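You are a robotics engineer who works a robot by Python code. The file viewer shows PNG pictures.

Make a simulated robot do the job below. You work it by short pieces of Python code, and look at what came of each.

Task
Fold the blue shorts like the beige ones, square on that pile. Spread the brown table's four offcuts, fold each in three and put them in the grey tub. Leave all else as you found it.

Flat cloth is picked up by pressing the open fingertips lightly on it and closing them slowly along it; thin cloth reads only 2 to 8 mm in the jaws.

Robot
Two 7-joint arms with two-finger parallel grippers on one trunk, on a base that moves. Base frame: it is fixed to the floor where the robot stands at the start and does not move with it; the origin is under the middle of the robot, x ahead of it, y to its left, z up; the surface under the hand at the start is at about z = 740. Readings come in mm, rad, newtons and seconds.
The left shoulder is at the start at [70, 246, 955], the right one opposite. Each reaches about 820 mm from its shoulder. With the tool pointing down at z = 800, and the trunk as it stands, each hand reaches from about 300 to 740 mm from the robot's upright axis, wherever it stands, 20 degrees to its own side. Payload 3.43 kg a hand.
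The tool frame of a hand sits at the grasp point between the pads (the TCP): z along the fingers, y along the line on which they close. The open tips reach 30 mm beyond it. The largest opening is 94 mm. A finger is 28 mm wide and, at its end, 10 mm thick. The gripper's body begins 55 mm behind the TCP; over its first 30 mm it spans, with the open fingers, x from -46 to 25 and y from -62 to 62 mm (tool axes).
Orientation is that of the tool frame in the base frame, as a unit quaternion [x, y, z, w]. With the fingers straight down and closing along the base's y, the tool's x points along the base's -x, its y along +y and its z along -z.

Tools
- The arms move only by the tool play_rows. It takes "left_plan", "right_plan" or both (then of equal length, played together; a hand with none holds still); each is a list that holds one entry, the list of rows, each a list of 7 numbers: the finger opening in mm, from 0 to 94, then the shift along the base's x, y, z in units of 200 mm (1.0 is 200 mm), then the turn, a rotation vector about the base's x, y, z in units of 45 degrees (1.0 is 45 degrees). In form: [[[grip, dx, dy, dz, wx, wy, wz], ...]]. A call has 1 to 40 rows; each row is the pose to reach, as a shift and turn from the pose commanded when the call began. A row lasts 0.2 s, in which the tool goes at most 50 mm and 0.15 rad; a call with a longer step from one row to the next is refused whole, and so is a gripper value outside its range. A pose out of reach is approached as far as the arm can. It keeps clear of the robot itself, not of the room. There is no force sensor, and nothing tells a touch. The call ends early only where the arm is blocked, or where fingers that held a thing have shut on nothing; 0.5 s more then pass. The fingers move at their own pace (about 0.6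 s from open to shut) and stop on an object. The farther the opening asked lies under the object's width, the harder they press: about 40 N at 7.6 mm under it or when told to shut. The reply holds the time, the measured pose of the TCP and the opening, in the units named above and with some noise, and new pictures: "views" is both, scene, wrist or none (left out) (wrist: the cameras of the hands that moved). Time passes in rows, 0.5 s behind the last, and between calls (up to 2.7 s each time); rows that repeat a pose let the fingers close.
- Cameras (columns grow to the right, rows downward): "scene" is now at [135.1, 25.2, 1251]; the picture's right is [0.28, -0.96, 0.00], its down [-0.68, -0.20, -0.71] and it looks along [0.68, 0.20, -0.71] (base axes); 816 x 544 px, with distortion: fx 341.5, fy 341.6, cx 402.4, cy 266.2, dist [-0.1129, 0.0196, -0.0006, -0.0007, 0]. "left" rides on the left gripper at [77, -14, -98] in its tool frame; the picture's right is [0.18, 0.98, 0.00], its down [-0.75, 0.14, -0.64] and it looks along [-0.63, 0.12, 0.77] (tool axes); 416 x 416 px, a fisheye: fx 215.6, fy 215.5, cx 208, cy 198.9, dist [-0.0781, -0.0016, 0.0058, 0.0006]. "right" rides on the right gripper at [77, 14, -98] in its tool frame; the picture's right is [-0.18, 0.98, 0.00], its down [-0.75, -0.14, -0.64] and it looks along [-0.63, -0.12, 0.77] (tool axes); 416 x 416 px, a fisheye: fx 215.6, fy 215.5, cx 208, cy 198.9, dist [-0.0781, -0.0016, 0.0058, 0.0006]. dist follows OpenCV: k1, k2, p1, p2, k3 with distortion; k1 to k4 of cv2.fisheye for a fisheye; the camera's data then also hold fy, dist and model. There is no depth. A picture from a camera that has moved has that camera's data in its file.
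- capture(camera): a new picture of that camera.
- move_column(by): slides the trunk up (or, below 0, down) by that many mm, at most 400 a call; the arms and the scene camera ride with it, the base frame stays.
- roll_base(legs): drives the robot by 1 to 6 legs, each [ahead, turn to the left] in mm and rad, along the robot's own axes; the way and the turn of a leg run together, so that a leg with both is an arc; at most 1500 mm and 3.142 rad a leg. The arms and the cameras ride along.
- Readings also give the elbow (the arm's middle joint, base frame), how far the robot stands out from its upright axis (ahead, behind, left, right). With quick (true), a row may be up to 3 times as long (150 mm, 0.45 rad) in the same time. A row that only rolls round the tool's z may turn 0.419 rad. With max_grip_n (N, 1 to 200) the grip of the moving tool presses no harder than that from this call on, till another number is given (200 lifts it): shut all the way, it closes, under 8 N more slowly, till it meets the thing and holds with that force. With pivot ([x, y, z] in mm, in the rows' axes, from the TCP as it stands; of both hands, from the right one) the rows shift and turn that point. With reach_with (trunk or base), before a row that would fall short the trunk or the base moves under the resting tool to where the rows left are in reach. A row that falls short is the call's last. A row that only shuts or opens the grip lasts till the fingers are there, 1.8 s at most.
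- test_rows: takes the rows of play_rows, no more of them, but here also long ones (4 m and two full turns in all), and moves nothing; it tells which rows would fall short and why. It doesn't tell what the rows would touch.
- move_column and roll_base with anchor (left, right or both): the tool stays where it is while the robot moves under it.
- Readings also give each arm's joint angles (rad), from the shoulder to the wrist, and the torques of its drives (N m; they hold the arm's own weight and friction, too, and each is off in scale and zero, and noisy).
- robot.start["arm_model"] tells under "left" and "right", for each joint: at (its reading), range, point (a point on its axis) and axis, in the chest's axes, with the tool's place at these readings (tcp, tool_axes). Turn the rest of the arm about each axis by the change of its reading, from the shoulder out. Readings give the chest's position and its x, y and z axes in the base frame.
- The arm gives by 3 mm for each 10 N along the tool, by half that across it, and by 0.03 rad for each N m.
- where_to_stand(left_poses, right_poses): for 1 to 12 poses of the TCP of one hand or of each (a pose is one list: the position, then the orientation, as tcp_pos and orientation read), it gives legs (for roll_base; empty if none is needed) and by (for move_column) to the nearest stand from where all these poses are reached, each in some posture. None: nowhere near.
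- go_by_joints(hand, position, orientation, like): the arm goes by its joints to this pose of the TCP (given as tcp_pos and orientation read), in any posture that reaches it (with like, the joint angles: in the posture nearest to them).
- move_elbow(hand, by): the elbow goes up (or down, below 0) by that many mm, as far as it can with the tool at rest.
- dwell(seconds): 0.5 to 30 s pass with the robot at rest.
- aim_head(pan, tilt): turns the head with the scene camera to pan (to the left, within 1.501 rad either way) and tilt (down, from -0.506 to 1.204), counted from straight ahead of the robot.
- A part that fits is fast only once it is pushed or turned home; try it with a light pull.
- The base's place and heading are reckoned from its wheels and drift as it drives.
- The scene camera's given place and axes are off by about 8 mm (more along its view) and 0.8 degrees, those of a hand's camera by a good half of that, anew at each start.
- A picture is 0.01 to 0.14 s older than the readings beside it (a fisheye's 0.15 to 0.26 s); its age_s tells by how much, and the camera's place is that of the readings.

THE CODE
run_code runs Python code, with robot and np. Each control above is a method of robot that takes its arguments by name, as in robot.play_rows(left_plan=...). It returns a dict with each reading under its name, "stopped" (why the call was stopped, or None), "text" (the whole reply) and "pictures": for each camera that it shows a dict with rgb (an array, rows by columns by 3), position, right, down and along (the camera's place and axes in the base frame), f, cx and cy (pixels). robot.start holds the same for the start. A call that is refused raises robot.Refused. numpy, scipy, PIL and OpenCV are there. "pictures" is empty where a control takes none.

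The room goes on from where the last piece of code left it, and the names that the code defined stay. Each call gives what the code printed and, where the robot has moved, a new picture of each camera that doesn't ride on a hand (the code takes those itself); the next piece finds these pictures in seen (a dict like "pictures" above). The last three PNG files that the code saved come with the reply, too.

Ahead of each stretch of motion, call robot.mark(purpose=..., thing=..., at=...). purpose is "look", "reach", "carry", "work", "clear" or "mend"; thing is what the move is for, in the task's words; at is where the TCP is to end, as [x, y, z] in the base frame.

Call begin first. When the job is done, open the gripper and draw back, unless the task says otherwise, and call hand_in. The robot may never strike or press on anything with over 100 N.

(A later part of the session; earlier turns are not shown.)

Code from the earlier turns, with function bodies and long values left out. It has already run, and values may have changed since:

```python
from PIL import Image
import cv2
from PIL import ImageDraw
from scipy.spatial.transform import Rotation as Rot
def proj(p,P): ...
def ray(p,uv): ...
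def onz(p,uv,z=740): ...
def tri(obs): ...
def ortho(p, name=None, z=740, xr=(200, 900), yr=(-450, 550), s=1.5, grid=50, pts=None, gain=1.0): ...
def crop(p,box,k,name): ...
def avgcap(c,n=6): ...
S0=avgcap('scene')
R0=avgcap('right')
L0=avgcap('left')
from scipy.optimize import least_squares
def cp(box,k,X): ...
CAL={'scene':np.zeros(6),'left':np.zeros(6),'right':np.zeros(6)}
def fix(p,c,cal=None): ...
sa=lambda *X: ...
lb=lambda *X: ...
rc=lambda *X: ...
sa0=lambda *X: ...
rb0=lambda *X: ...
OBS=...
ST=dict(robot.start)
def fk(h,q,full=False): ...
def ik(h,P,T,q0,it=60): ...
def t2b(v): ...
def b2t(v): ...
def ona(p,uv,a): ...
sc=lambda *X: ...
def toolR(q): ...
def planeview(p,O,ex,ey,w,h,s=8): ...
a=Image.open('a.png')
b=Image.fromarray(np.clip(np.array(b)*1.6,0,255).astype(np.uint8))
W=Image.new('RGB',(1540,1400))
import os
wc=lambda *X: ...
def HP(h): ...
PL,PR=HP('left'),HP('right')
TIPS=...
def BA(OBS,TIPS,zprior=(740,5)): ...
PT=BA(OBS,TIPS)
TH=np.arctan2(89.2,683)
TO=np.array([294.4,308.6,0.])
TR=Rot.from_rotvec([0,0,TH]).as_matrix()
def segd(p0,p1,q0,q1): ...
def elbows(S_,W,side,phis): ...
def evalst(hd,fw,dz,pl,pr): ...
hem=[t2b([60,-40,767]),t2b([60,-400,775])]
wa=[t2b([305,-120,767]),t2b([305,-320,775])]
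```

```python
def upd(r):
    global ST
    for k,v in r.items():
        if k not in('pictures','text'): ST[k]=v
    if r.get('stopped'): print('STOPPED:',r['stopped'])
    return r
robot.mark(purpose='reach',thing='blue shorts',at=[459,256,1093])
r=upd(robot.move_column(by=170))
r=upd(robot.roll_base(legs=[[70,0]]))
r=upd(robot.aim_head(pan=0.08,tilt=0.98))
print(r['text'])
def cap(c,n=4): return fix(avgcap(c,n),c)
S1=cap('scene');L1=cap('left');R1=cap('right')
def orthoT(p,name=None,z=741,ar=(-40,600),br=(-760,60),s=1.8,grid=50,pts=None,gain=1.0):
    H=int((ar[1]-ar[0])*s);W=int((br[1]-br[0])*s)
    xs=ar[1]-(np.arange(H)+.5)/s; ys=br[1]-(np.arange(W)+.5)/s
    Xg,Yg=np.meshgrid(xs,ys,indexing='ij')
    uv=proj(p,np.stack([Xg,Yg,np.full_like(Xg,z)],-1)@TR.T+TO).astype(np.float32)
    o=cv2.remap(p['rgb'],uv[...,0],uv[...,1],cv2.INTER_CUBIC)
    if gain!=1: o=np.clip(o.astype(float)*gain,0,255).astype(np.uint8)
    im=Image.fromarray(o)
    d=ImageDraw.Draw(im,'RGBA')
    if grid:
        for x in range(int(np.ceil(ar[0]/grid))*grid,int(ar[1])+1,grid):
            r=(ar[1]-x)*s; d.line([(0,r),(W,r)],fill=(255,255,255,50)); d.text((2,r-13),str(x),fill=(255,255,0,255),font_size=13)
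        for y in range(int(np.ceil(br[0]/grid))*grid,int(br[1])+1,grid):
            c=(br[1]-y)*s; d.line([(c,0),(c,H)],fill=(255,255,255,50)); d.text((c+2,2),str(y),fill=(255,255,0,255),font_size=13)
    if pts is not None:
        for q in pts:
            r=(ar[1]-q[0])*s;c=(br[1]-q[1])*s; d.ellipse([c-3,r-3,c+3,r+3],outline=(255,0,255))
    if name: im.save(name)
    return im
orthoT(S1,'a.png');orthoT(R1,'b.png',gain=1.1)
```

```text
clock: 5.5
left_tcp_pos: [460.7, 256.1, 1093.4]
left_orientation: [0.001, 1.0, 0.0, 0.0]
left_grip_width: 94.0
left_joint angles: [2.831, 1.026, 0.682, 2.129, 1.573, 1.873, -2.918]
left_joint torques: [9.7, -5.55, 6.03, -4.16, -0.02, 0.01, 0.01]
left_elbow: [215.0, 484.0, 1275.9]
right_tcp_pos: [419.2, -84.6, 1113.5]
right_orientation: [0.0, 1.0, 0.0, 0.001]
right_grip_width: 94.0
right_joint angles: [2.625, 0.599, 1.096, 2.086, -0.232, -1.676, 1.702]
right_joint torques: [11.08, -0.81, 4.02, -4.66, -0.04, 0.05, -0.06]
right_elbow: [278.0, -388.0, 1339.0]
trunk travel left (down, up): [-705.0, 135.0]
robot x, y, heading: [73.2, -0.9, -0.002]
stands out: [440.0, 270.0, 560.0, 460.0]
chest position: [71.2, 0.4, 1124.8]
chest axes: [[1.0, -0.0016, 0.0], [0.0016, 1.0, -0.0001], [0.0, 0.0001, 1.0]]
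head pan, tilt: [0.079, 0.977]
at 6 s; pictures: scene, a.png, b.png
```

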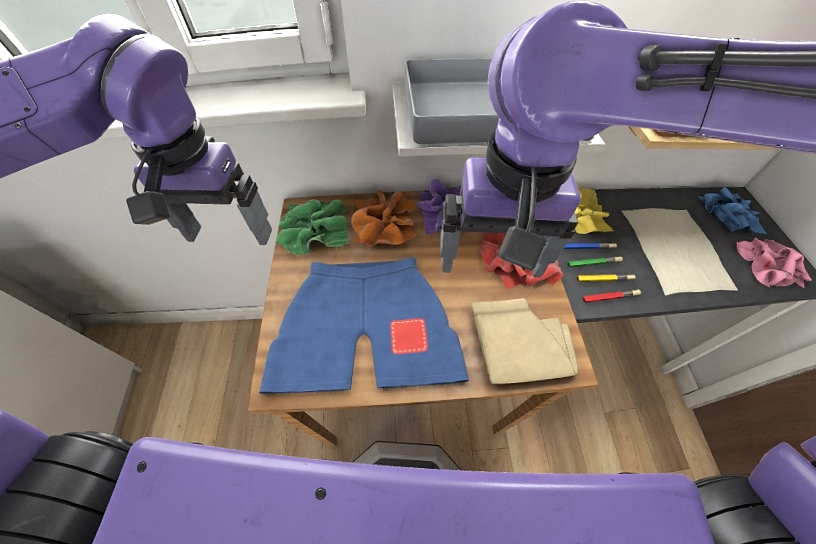

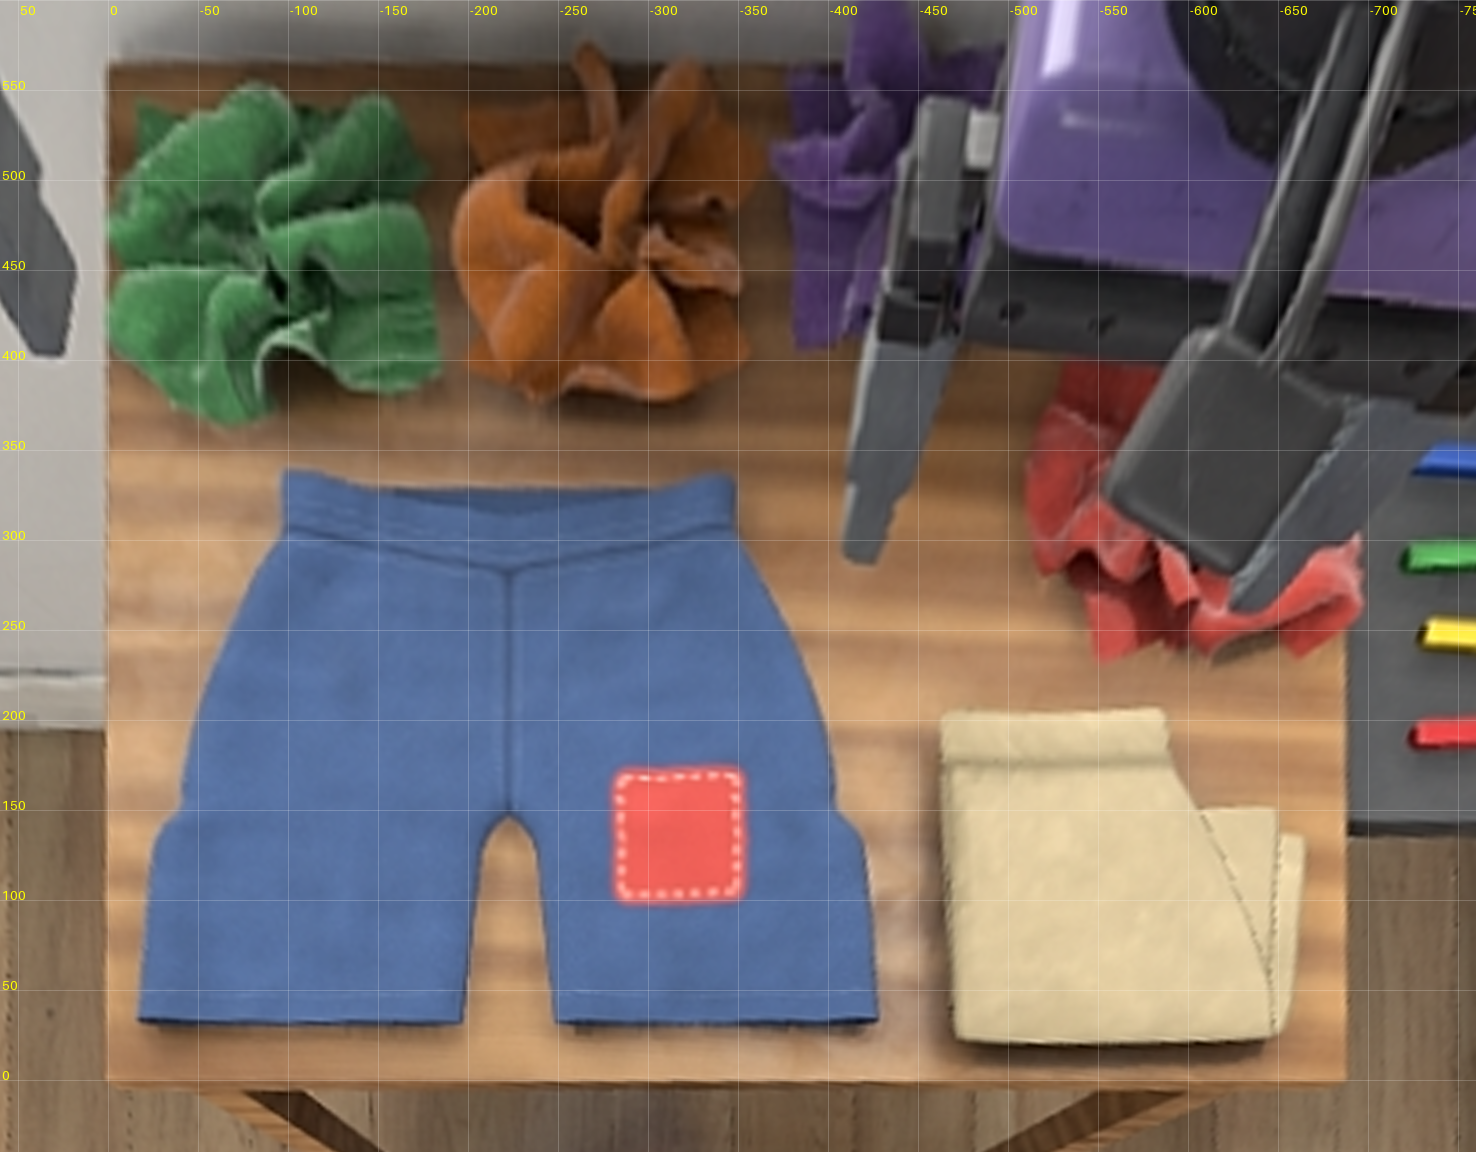

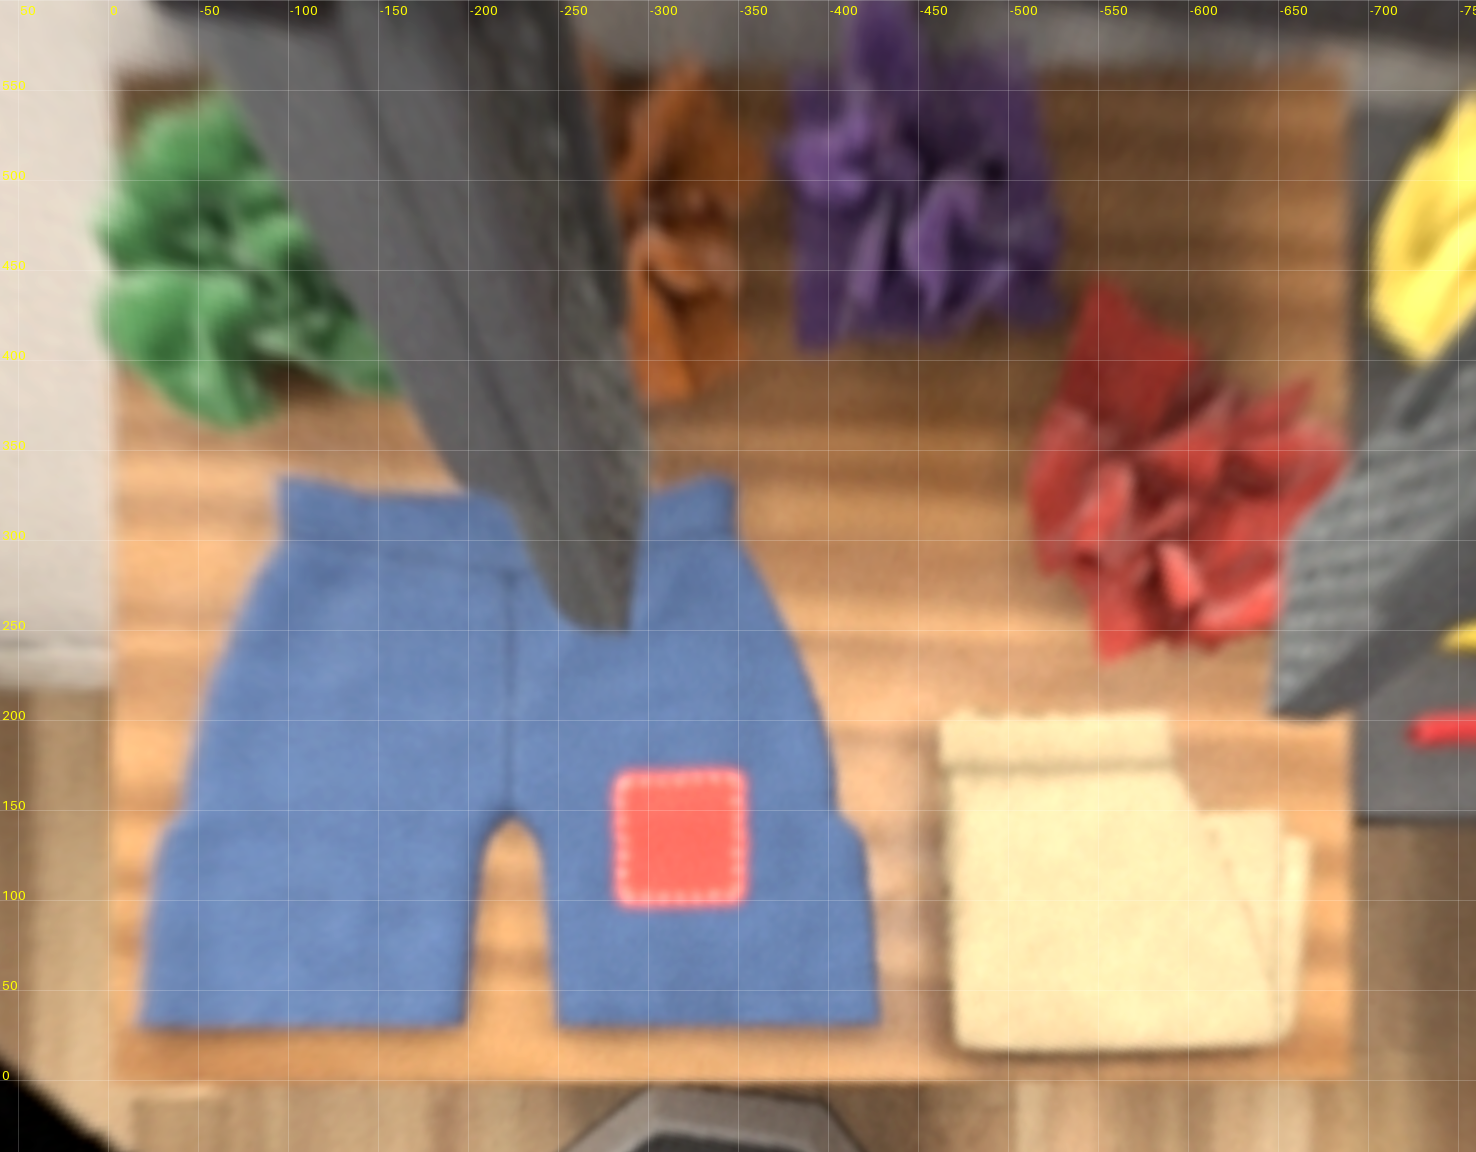

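```python
from scipy.interpolate import PchipInterpolator
from scipy.spatial.transform import Slerp
R00=np.diag([-1.,1,-1])
def ori(yaw=0,pitch=0,roll=0):
    # table frame; pitch>0: fingers point away (about closing axis); roll>0: fingers point to the left (hand leans right)
    return Rot.from_euler('ZXY',[yaw,roll,-pitch],degrees=True).as_matrix()@R00
CMD={}
def sync(h,g=None):
    CMD[h]=[b2t(ST[h+'_tcp_pos']),TR.T@toolR(ST[h+'_orientation']),CMD[h][2] if (g is None and h in CMD) else (94 if g is None else g)]
sync('left');sync('right')
def meas(h): return b2t(ST[h+'_tcp_pos']),TR.T@toolR(ST[h+'_orientation']),ST[h+'_grip_width']
def spline(h,wps,N=200):
    # wps: list of (pos,R or None,grip or None); returns dense path and cost along it
    P=[CMD[h][0]];Rs=[CMD[h][1]];G=[CMD[h][2]]
    for w in wps:
        P.append(np.array(w[0],float));Rs.append(Rs[-1] if len(w)<2 or w[1] is None else w[1]);G.append(G[-1] if len(w)<3 or w[2] is None else w[2])
    return np.array(P),Rs,np.array(G,float)
def mkpath(paths,v=42,w=0.13,ease=True,n=None):
    # paths: {hand:[waypoints]} of equal length, played in step
    D={h:spline(h,p) for h,p in paths.items()}
    K=len(next(iter(paths.values())))
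    seg=[]
    for i in range(K):
        c=1e-3
        for P,Rs,G in D.values():
            c=max(c,np.linalg.norm(P[i+1]-P[i])/v,Rot.from_matrix(Rs[i+1]@Rs[i].T).magnitude()/w)
        seg.append(c)
    s=np.r_[0,np.cumsum(seg)]
    F={h:(PchipInterpolator(s,P),Slerp(s,Rot.from_matrix(Rs)),G) for h,(P,Rs,G) in D.items()}
    u=np.linspace(0,s[-1],600); c=np.zeros(599)
    for fp,fr,G in F.values():
        c=np.maximum(c,np.linalg.norm(np.diff(fp(u),axis=0),axis=1)/v); rr=fr(u); c=np.maximum(c,(rr[1:]*rr[:-1].inv()).magnitude()/w)
    C=np.r_[0,np.cumsum(c+1e-9)]
    m=max(1,int(np.ceil(C[-1]+(0.9 if ease and C[-1]>1.5 else 0)))) if n is None else n
    wt=np.ones(m)
    if ease and m>2: wt[0]=.6;wt[-1]=.5
    tt=np.clip(np.interp(np.cumsum(wt)/wt.sum()*C[-1],C,u),0,s[-1])
    return {h:[(fp(t),fr(t).as_matrix(),float(np.interp(t,s,G))) for t in tt] for h,(fp,fr,G) in F.items()}
def torows(h,seq):
    P0,R0_,_=CMD[h]
    return [[float(np.clip(g,0,94))]+list(TR@(np.array(P)-P0)/200)+list(TR@Rot.from_matrix(R@R0_.T).as_rotvec()/(np.pi/4)) for P,R,g in seq]
def test(seqs):
    r=robot.test_rows(**{h+'_plan':[torows(h,s)] for h,s in seqs.items()}); print(r['text']); return r
def status(hs=('left','right')):
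    for h in hs:
        P,R,g=meas(h); print(h,'at',P.round(1),'err',(P-CMD[h][0]).round(1),'rot err',np.degrees(Rot.from_matrix(R@CMD[h][1].T).as_rotvec()).round(1),'grip',g,'elbow',b2t(ST[h+'_elbow']).round(),'q',ST[h+'_joint angles'])
def play(seqs,quiet=False,**kw):
    n=len(next(iter(seqs.values())))
    for i in range(0,n,40):
        part={h:s[i:i+40] for h,s in seqs.items()}
        r=upd(robot.play_rows(**{h+'_plan':[torows(h,s)] for h,s in part.items()},**kw))
        for h,s in part.items(): CMD[h]=[np.array(s[-1][0],float),s[-1][1],s[-1][2]]
        extra=[l for l in r['text'].split('\n') if not l.startswith(('clock','left_','right_','trunk tr','robot x','stands out','chest','head pan'))]
        if extra: print(extra)
        if r.get('stopped') or any(np.linalg.norm(meas(h)[0]-CMD[h][0])>12 for h in part):
            status(seqs.keys())
            for h in part: sync(h)
            raise RuntimeError('stopped or short')
    if not quiet: status(seqs.keys())
    return r
def mark(purpose,thing,at): robot.mark(purpose=purpose,thing=thing,at=[round(float(x)) for x in t2b(at)])
print(CMD['left'][0],CMD['right'][0])
V=ori()
sq=mkpath({'left':[([260,-105,930],V,60),([312,-121,800],V,36)],'right':[([70,-270,880],V,60),([52,-44,800],V,36)]})
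print(len(sq['left']));test(sq)
print([b2t(onz(S1,u,741)[0]).round() for u in[(622,209),(688,209),(737,291),(665,294)]])
```

```text
[ 158.10086679  -73.59385789 1093.4       ] [  72.82948523 -406.05066935 1113.5       ]
14
right hand would fall short: row 13, 14 (row 13: the arm would meet the robot's body; short by 31.0 mm and 0.0 rad; no clear posture reaches the last pose from here; it does with the tool turned by [0.524, 0.07, 0.0] rad about the base axes; with reach_with the robot looks for a place from which the rows are in reach)
[array([ 462., -948.,  741.]), array([  454., -1165.,   741.]), array([  177., -1149.,   741.]), array([ 187., -939.,  741.])]
at 6 s; pictures: scene
```

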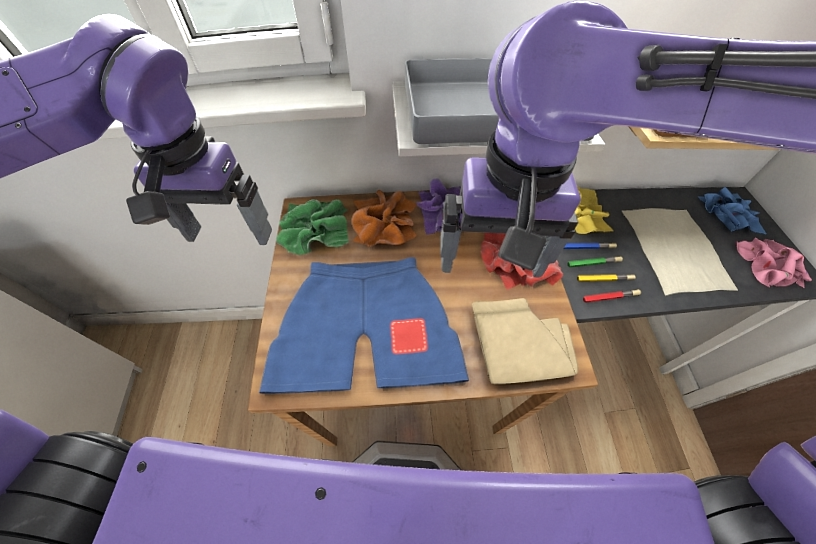

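```python
def tst(seqs): return robot.test_rows(**{h+'_plan':[torows(h,s)] for h,s in seqs.items()})['text']
for a,b,R_,nm in [(52,-44,V,'v'),(70,-46,V,'v'),(90,-48,V,'v'),(52,-70,V,'v'),(52,-44,ori(0,-10,0),'p-10'),(52,-44,ori(0,0,8),'r8'),(52,-44,ori(0,0,15),'r15'),(52,-44,ori(45,0,0),'y45')]:
    sq=mkpath({'left':[([260,-105,930],V,60),([312,-121,800],V,36),([312,-121,767],V,36)],'right':[([90,-270,880],V,60),([a,b,800],R_,36),([a,b,767],R_,36)]})
    print(a,b,nm,len(sq['left']),tst(sq))
```

```text
52 -44 v 15 right hand would fall short: row 13, 14, 15 (row 13: the arm would meet the robot's body; short by 40.0 mm and 0.0 rad; no clear posture reaches the last pose from here; it does with the tool turned by [0.524, 0.07, 0.0] rad about the base axes; with reach_with the robot looks for a place from which the rows are in reach)
70 -46 v 15 right hand would fall short: row 13, 14, 15 (row 13: joint 2 at its end (1 is at the shoulder); short by 40.0 mm and 0.0 rad; no clear posture reaches the last pose from here; it does with the tool turned by [0.524, 0.07, 0.0] rad about the base axes; with reach_with the robot looks for a place from which the rows are in reach)
90 -48 v 15 right hand would fall short: row 13, 14, 15 (row 13: joint 2 at its end (1 is at the shoulder); short by 39.0 mm and 0.0 rad; no clear posture reaches the last pose from here; it does with the tool turned by [0.524, 0.07, 0.0] rad about the base axes; with reach_with the robot looks for a place from which the rows are in reach)
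52 -70 v 14 right hand would fall short: row 12, 13, 14 (row 12: the arm would meet the robot's body; short by 13.0 mm and 0.0 rad; no clear posture reaches the last pose from here; it does with the tool turned by [0.262, 0.035, 0.0] rad about the base axes; with reach_with the robot looks for a place from which the rows are in reach)
52 -44 p-10 15 right hand would fall short: row 12, 13, 14, 15 (row 12: the arm would meet the robot's body; short by 6.0 mm and 0.0 rad; no clear posture reaches the last pose from here; it does with the tool turned by [0.506, 0.07, -0.087] rad about the base axes; with reach_with the robot looks for a place from which the rows are in reach)
52 -44 r8 15 right hand would fall short: row 13, 14, 15 (row 13: the arm would meet the robot's body; short by 19.0 mm and 0.017 rad; no clear posture reaches the last pose from here; it does with the tool turned by [0.262, 0.035, 0.0] rad about the base axes; with reach_with the robot looks for a place from which the rows are in reach)
52 -44 r15 15 right hand would fall short: row 14, 15 (row 14: the arm would meet the robot's body; short by 22.0 mm and 0.035 rad; the last pose is in reach with the trunk moved by -100.0 mm; with reach_with the robot looks for a place from which the rows are in reach)
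52 -44 y45 15 right hand would fall short: row 12, 13, 14, 15 (row 12: the arm would meet the robot's body; short by 18.0 mm and 0.052 rad; no clear posture reaches the last pose from here; it does with the tool turned by [0.524, 0.07, 0.0] rad about the base axes; with reach_with the robot looks for a place from which the rows are in reach)
at 6 s; pictures: scene
```

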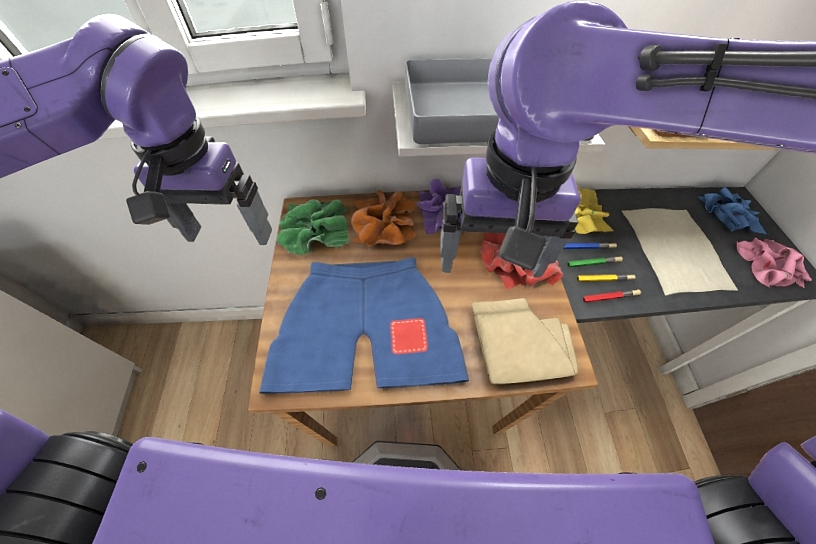

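```python
def virt(seqs,dh=0,dz=0,fw=0):
    c=b2t(ST['chest position'])*[1,1,0]; Rz=Rot.from_euler('z',-dh,degrees=True).as_matrix()
    f=TR.T@np.array(ST['chest axes'][0])*fw
    return {h:[(c+Rz@(np.array(P,float)-c)-[0,0,dz]-f,Rz@R_,g) for P,R_,g in s] for h,s in seqs.items()}
ZT=741; TL=27
def tip2tcp(tip,R_): return np.array(tip,float)-R_[:,2]*TL
BC=-224
def fold1(n,pl=30,rl=0,rr=30):
    L=[];R_=[]
    for t in np.linspace(0,1,n+1)[1:]:
        th=np.pi*t
        for seq,a,r0,r1,pe,ro in((L,312,85,80,pl,rl),(R_,52,162,157,0,rr)):
            r=r0+(r1-r0)*t
            O=ori(0,pe*t,ro*t)
            tip=[a,BC+r*np.cos(th),ZT+2+r*0.95*np.sin(th)+16*t]
            seq.append((tip2tcp(tip,O),O,0))
    return {'left':L,'right':R_}
for dh in(13,16,19):
  for dz in (0,-50):
    f=fold1(6)
    sq={'left':[([260,-105,930],V,60),([312,-121,800],V,36),([312,-121,768],V,36),([312,-139,768],V,0)]+f['left'],'right':[([90,-270,880],V,60),([52,-44,800],V,36),([52,-44,768],V,36),([52,-62,768],V,0)]+f['right']}
    print(dh,dz,tst(virt(sq,dh,dz)))
```

```text
13 0 right hand would fall short: row 9 (row 9: joint 4 at its end (1 is at the shoulder); short by 40.0 mm and 0.052 rad; another posture of the arm reaches the last pose; with reach_with the robot looks for a place from which the rows are in reach)
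13 -50 right hand would fall short: row 9, 10 (row 9: joint 4 at its end (1 is at the shoulder); short by 64.0 mm and 0.087 rad; another posture of the arm reaches the last pose; with reach_with the robot looks for a place from which the rows are in reach)
16 0 right hand would fall short: row 8, 9, 10 (row 8: joint 4 at its end (1 is at the shoulder); short by 6.0 mm and 0.0 rad; another posture of the arm reaches the last pose; with reach_with the robot looks for a place from which the rows are in reach)
16 -50 right hand would fall short: row 8, 9, 10 (row 8: joint 4 at its end (1 is at the shoulder); short by 9.0 mm and 0.017 rad; the last pose is in reach with the trunk moved by 50.0 mm; with reach_with the robot looks for a place from which the rows are in reach)
19 0 right hand would fall short: row 8, 9, 10 (row 8: joint 4 at its end (1 is at the shoulder); short by 27.0 mm and 0.035 rad; another posture of the arm reaches the last pose; with reach_with the robot looks for a place from which the rows are in reach)
19 -50 right hand would fall short: row 8, 9, 10 (row 8: joint 4 at its end (1 is at the shoulder); short by 28.0 mm and 0.035 rad; the last pose is in reach with the trunk moved by 50.0 mm; with reach_with the robot looks for a place from which the rows are in reach)
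at 6 s; pictures: scene
```

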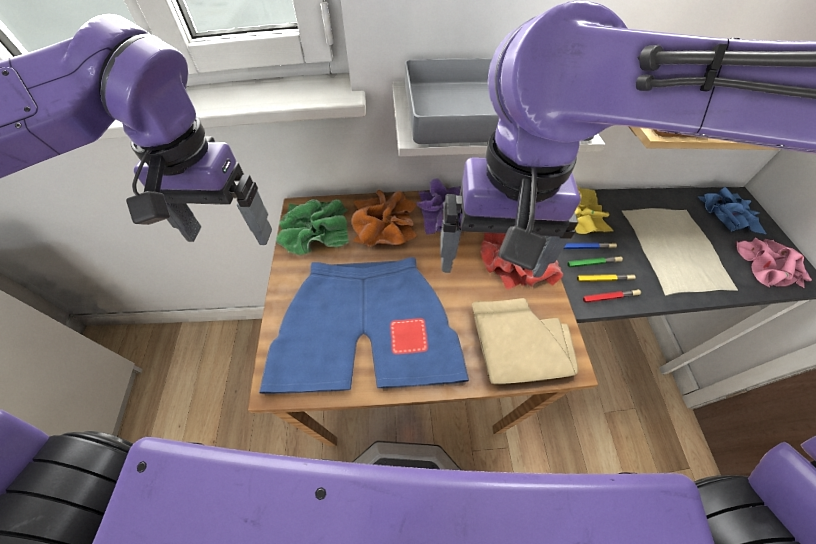

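```python
def fold1(n,pl=30,rl=0,rr=30,pr=0,rL=(85,80),rR=(162,157)):
    L=[];R_=[]
    for t in np.linspace(0,1,n+1)[1:]:
        th=np.pi*t
        for seq,a,(r0,r1),pe,ro in((L,312,rL,pl,rl),(R_,52,rR,pr,rr)):
            r=r0+(r1-r0)*t
            O=ori(0,pe*t,ro*t)
            tip=[a,BC+r*np.cos(th),ZT+2+r*0.95*np.sin(th)+16*t]
            seq.append((tip2tcp(tip,O),O,0))
    return {'left':L,'right':R_}
for dh in(11,13):
  for pl,rl,rr,pr in [(30,0,30,-18),(30,10,30,-18),(35,15,35,-20),(20,0,30,-18)]:
    f=fold1(12,pl,rl,rr,pr)
    sq={'left':[([260,-105,930],V,60),([312,-121,800],V,36),([312,-121,768],V,36),([312,-139,768],V,0)]+f['left'],'right':[([90,-270,880],V,60),([52,-44,800],V,36),([52,-44,768],V,36),([52,-62,768],V,0)]+f['right']}
    print(dh,pl,rl,rr,pr,tst(virt(sq,dh,0)))
```

```text
11 30 0 30 -18 every row is in reach
11 30 10 30 -18 every row is in reach
11 35 15 35 -20 every row is in reach
11 20 0 30 -18 every row is in reach
13 30 0 30 -18 every row is in reach
13 30 10 30 -18 every row is in reach
13 35 15 35 -20 every row is in reach
13 20 0 30 -18 every row is in reach
at 6 s; pictures: scene
```

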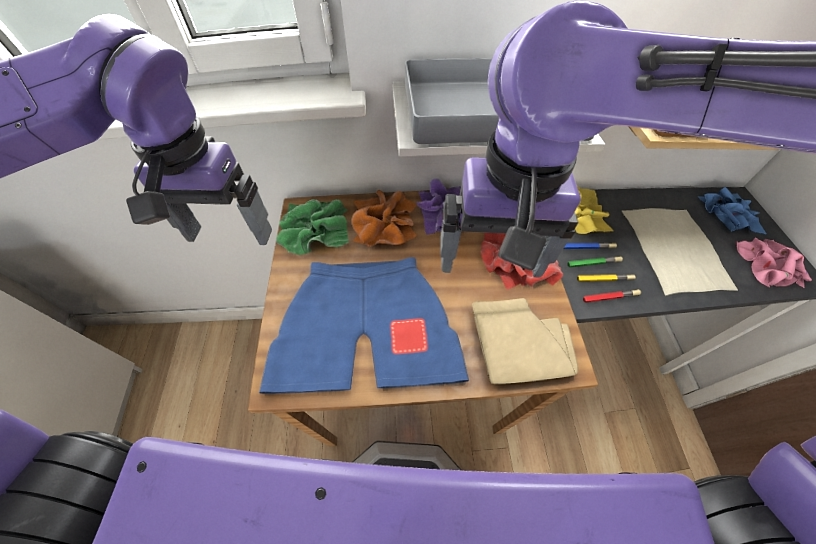

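```python
mark('reach','blue shorts',[312,-121,800])
r=upd(robot.roll_base(legs=[[0,np.radians(11.2)]]))
print(ST['robot x, y, heading'],ST['chest position'],ST['chest axes'])
sync('left');sync('right')
S2=cap('scene'); orthoT(S2,'a.png')
sq=mkpath({'left':[([260,-90,930],V,60),([312,-121,800],V,36)],'right':[([70,-220,900],V,60),([52,-44,800],V,36)]})
print(tst(sq))
```

```text
[72.3, -2.7, 0.194] [71.1, 0.9, 1124.8] [[0.9813, 0.1925, 0.0], [-0.1925, 0.9813, -0.0006], [-0.0001, 0.0006, 1.0]]
every row is in reach
at 7 s; pictures: scene, a.png
```

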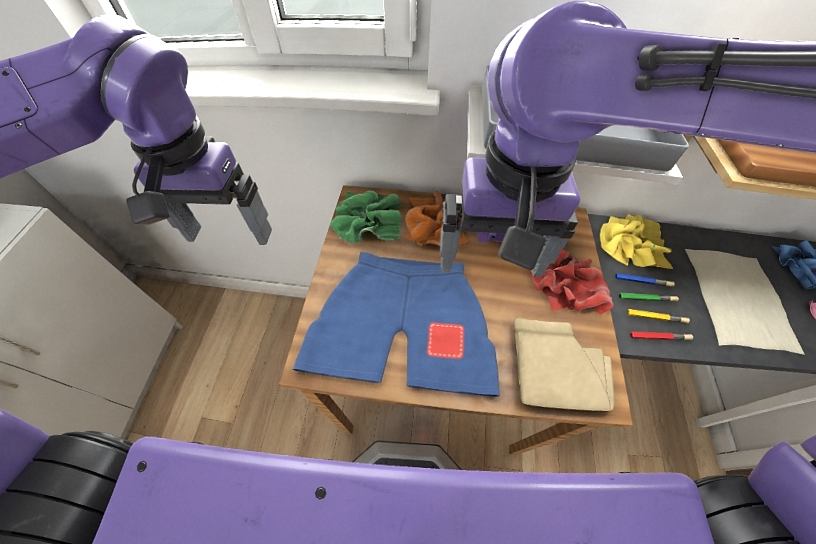

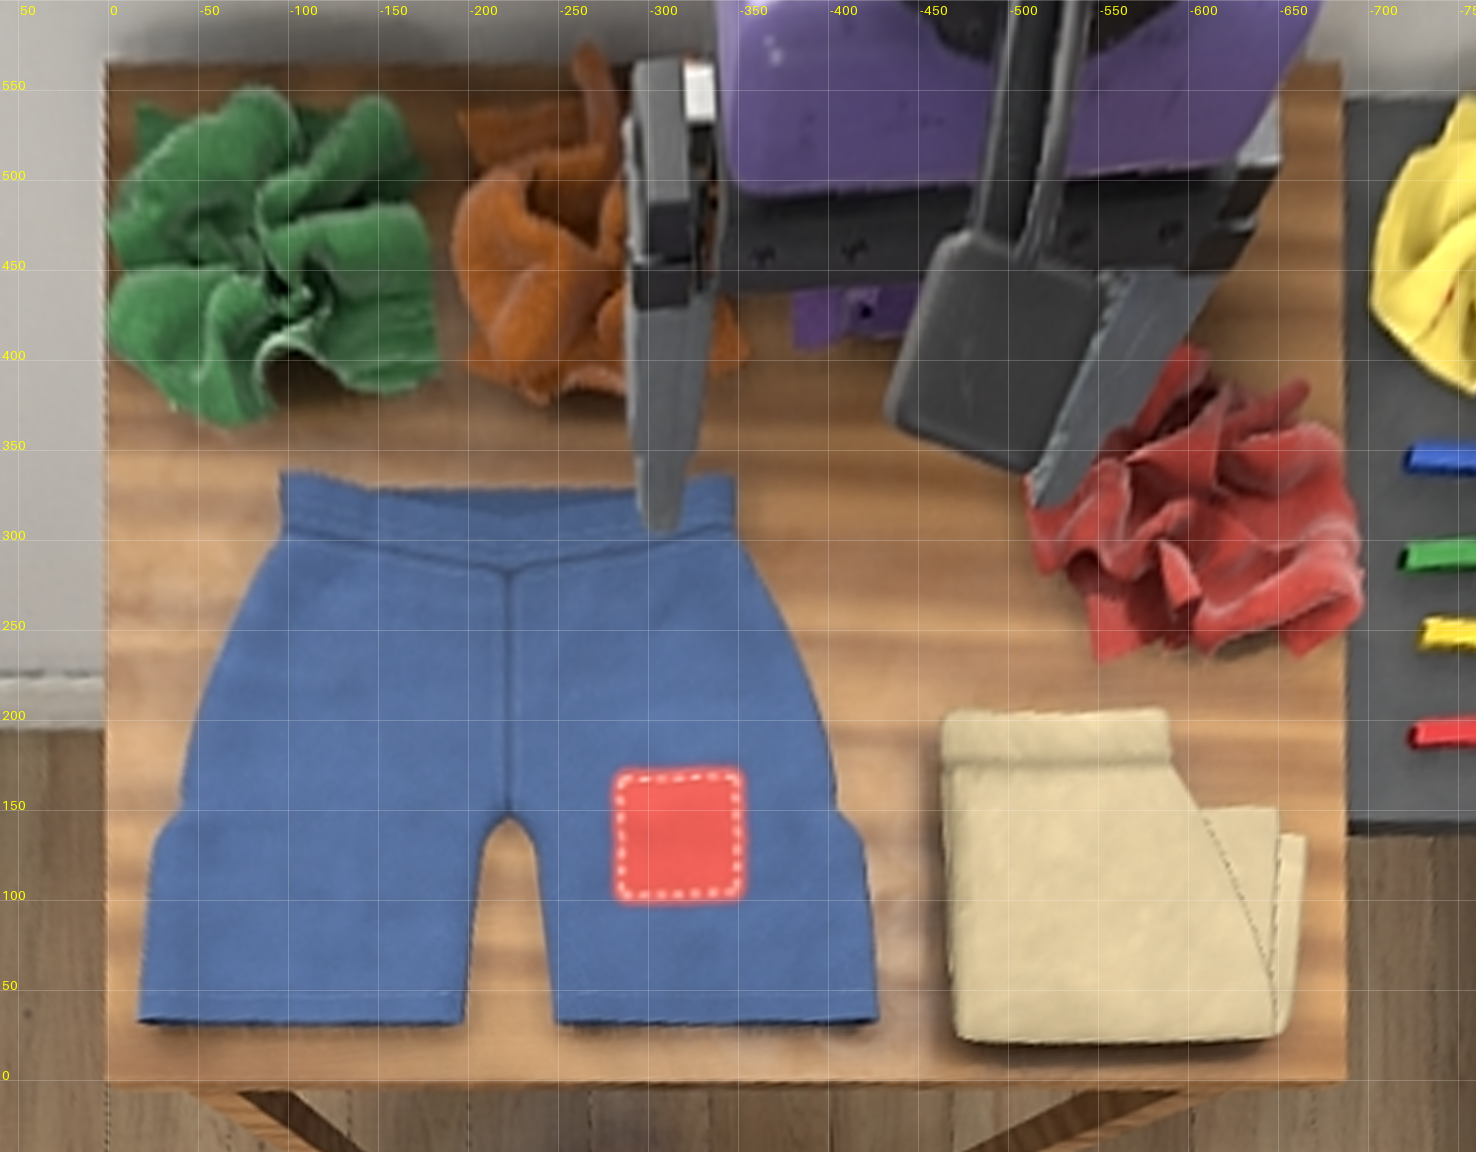

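```python
play(sq)
L=cap('left');R=cap('right')
def side(ims,name):
    W=Image.new('RGB',(sum(i.width for i in ims),max(i.height for i in ims)));x=0
    for i in ims: W.paste(i,(x,0));x+=i.width
    W.save(name)
def wview(p,k=2,gain=1): 
    im=Image.fromarray(np.clip(p['rgb'][::-1,::-1].astype(float)*gain,0,255).astype(np.uint8)); return im.resize((416*k,416*k),Image.LANCZOS)
side([wview(L),wview(R)],'a.png')
side([orthoT(L,z=746,ar=(230,390),br=(-200,-40),s=5,grid=20,pts=[(312,-103),(312,-139)]),orthoT(R,z=746,ar=(-30,130),br=(-130,30),s=5,grid=20,pts=[(52,-26),(52,-62)])],'b.png')
print(ST['left_joint torques'],ST['right_joint torques'])
```

```text
["left joints allow a turn about the tool's z of: [0.175, -5.76]", "right joints allow a turn about the tool's z of: [0.873, -5.236]"]
left at [ 312.  -121.9  800. ] err [ 0.  -0.9 -0. ] rot err [0.  0.1 0. ] grip 35.1 elbow [  73.   51. 1149.] q [1.717, 0.288, 0.897, 1.225, 1.625, 1.229, -2.761]
right at [ 52.3 -44.6 800. ] err [ 0.3 -0.6  0. ] rot err [ 0.1 -0.   0. ] grip 34.8 elbow [  68. -373. 1063.] q [1.356, -0.363, 1.339, 1.244, -1.229, -1.627, 2.199]
[20.1, 0.78, 5.81, -2.6, -0.04, 0.01, 0.01] [14.57, -3.11, 5.6, 1.57, 0.02, 0.05, -0.03]
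at 11 s; pictures: scene, a.png, b.png
```

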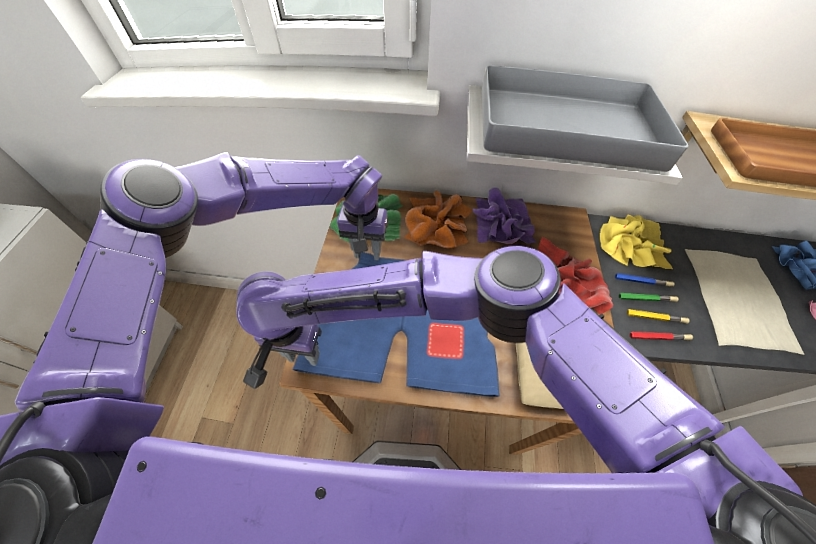

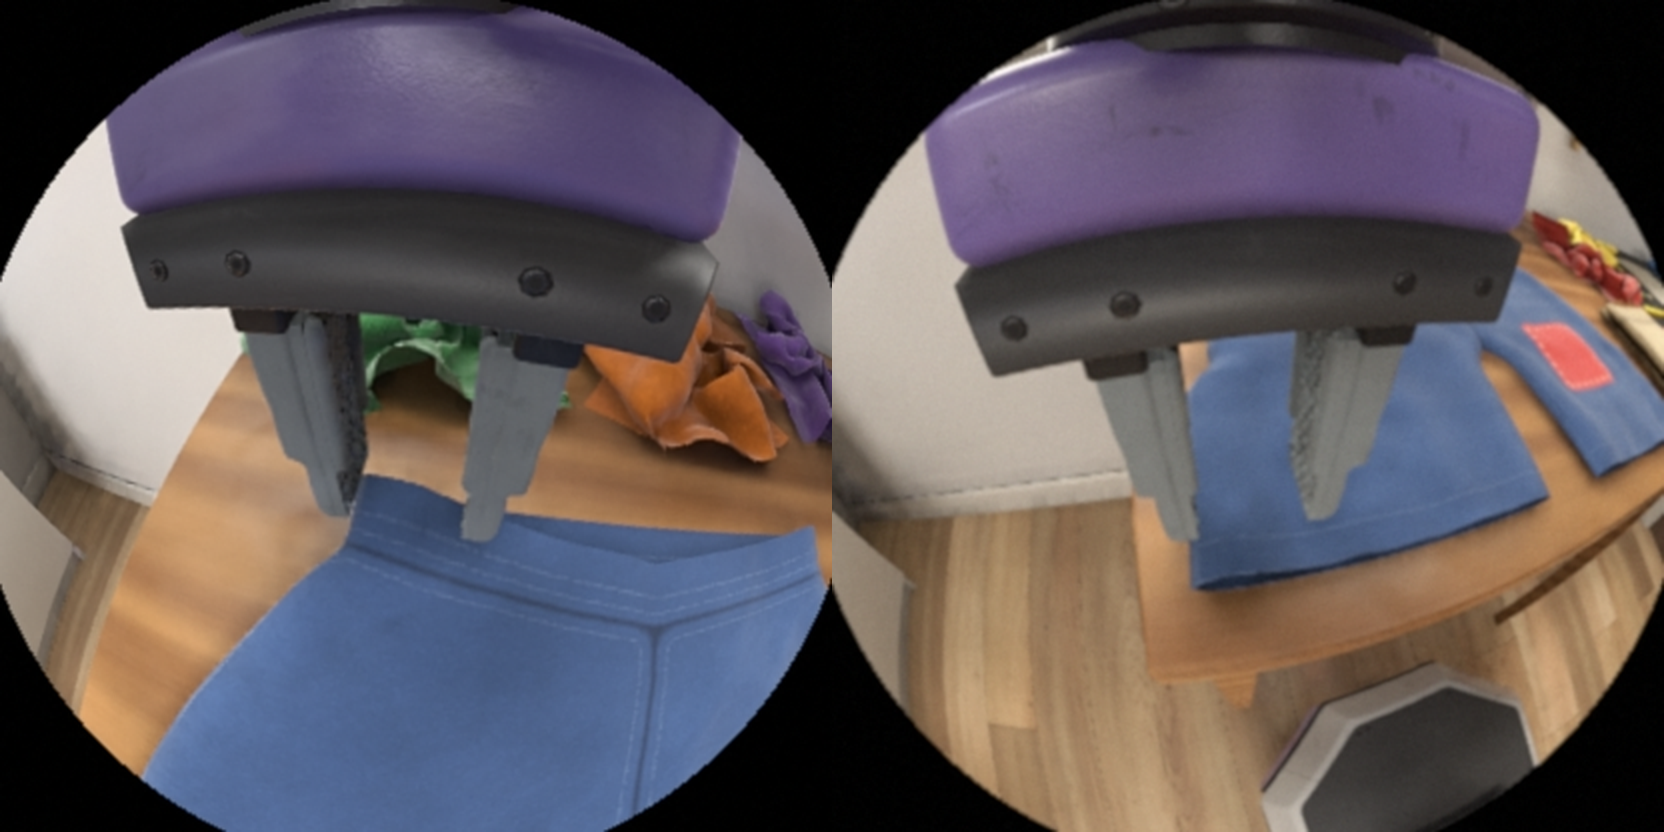

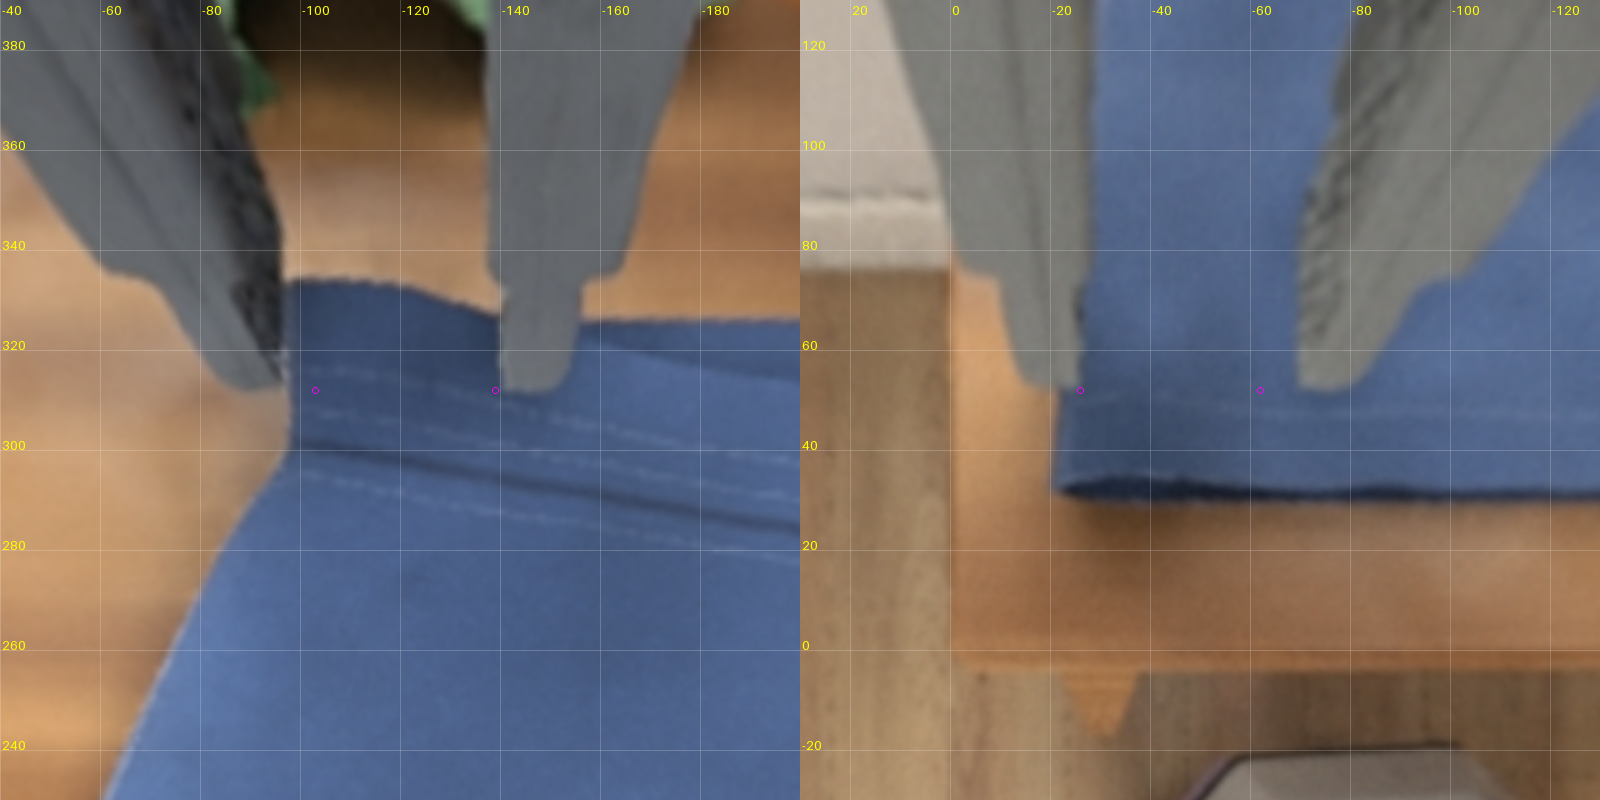

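```python
S3=cap('scene')
mark('reach','blue shorts',[310,-121,768])
sq={'left':[([310,-121,z],V,36) for z in(782,772,768)],'right':[([52,-44,z],V,36) for z in(782,772,768)]}
play(sq)
print(ST['left_joint torques'],ST['right_joint torques'])
L=cap('left');R=cap('right');side([wview(L),wview(R)],'a.png')
```

```text
["left joints allow a turn about the tool's z of: [0.175, -5.76]", "right joints allow a turn about the tool's z of: [0.873, -5.061]"]
left at [ 310.  -121.8  772.6] err [ 0.  -0.8  4.6] rot err [-0.1 -0.1  0.1] grip 34.8 elbow [  74.   47. 1131.] q [1.655, 0.272, 0.894, 1.187, 1.613, 1.183, -2.751]
right at [ 52.1 -44.5 772.5] err [ 0.1 -0.5  4.5] rot err [-0.1 -0.2  0. ] grip 34.8 elbow [  61. -369. 1048.] q [1.299, -0.38, 1.302, 1.189, -1.281, -1.585, 2.159]
[14.51, -0.53, 3.91, -0.42, 0.27, 0.01, 0.02] [8.64, -3.16, 2.73, 1.32, 0.13, 0.45, -0.04]
at 12 s; pictures: scene, a.png
```

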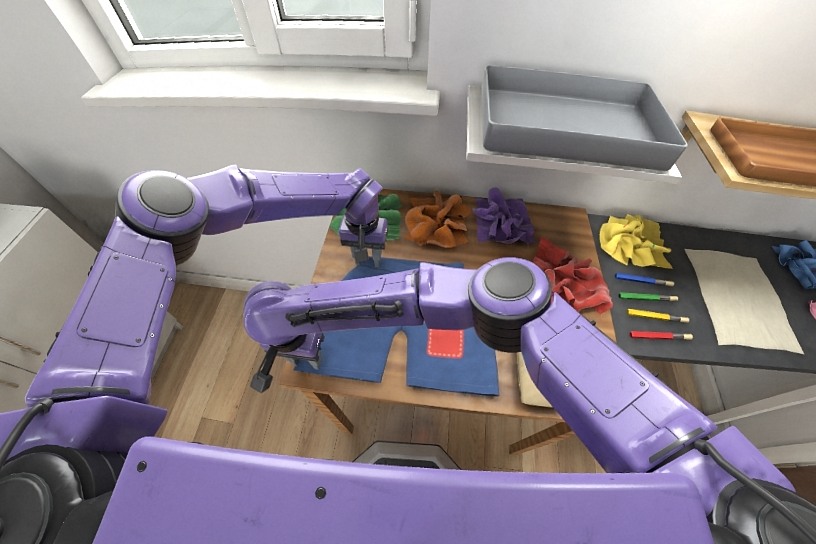

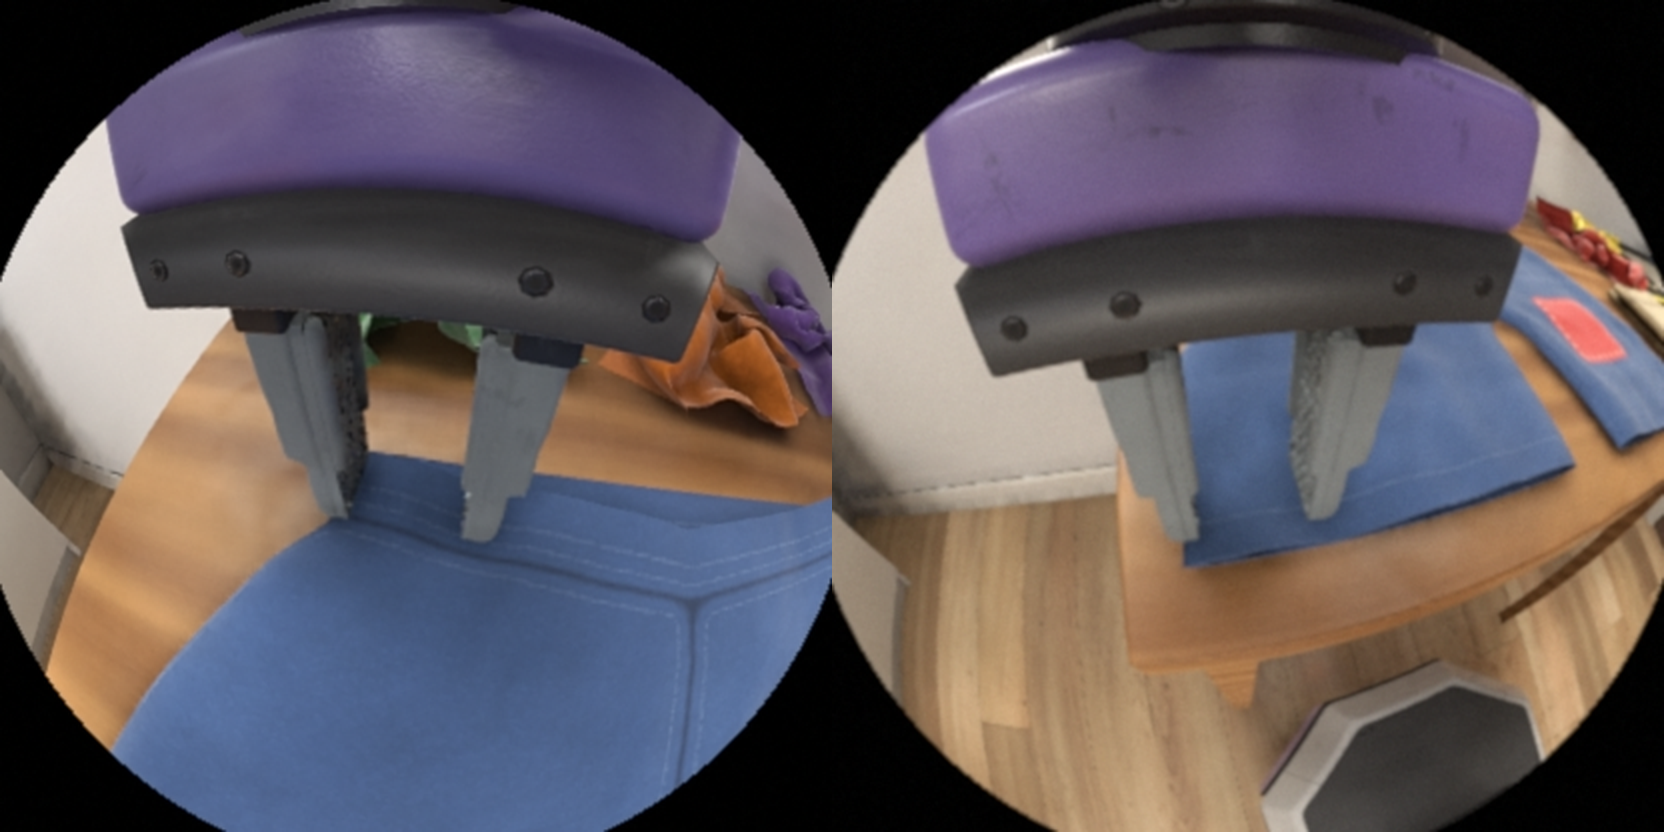

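```python
mark('work','blue shorts',[310,-137,770.5])
gs=[30,24,18,13,0,0,0]
sq={'left':[([310,-121-(36-max(g,4))/2,770.5],V,g) for g in gs[:-1]],'right':[([52,-44-(36-max(g,4))/2,770.5],V,g) for g in gs[:-1]]}
play(sq)
L=cap('left');R=cap('right');side([wview(L),wview(R)],'a.png')
```

```text
["left joints allow a turn about the tool's z of: [0.175, -5.76]", "right joints allow a turn about the tool's z of: [0.873, -5.236]"]
left at [ 309.8 -136.9  773.2] err [-0.2  0.1  2.7] rot err [-0.  -0.3  0. ] grip 8.1 elbow [  77.   38. 1130.] q [1.653, 0.239, 0.901, 1.176, 1.607, 1.189, -2.724]
right at [ 52.  -60.3 773. ] err [ 0.  -0.3  2.5] rot err [ 0.3 -0.3  0.1] grip 4.4 elbow [  72. -384. 1052.] q [1.325, -0.318, 1.29, 1.286, -1.286, -1.562, 2.183]
at 14 s; pictures: scene, a.png
```

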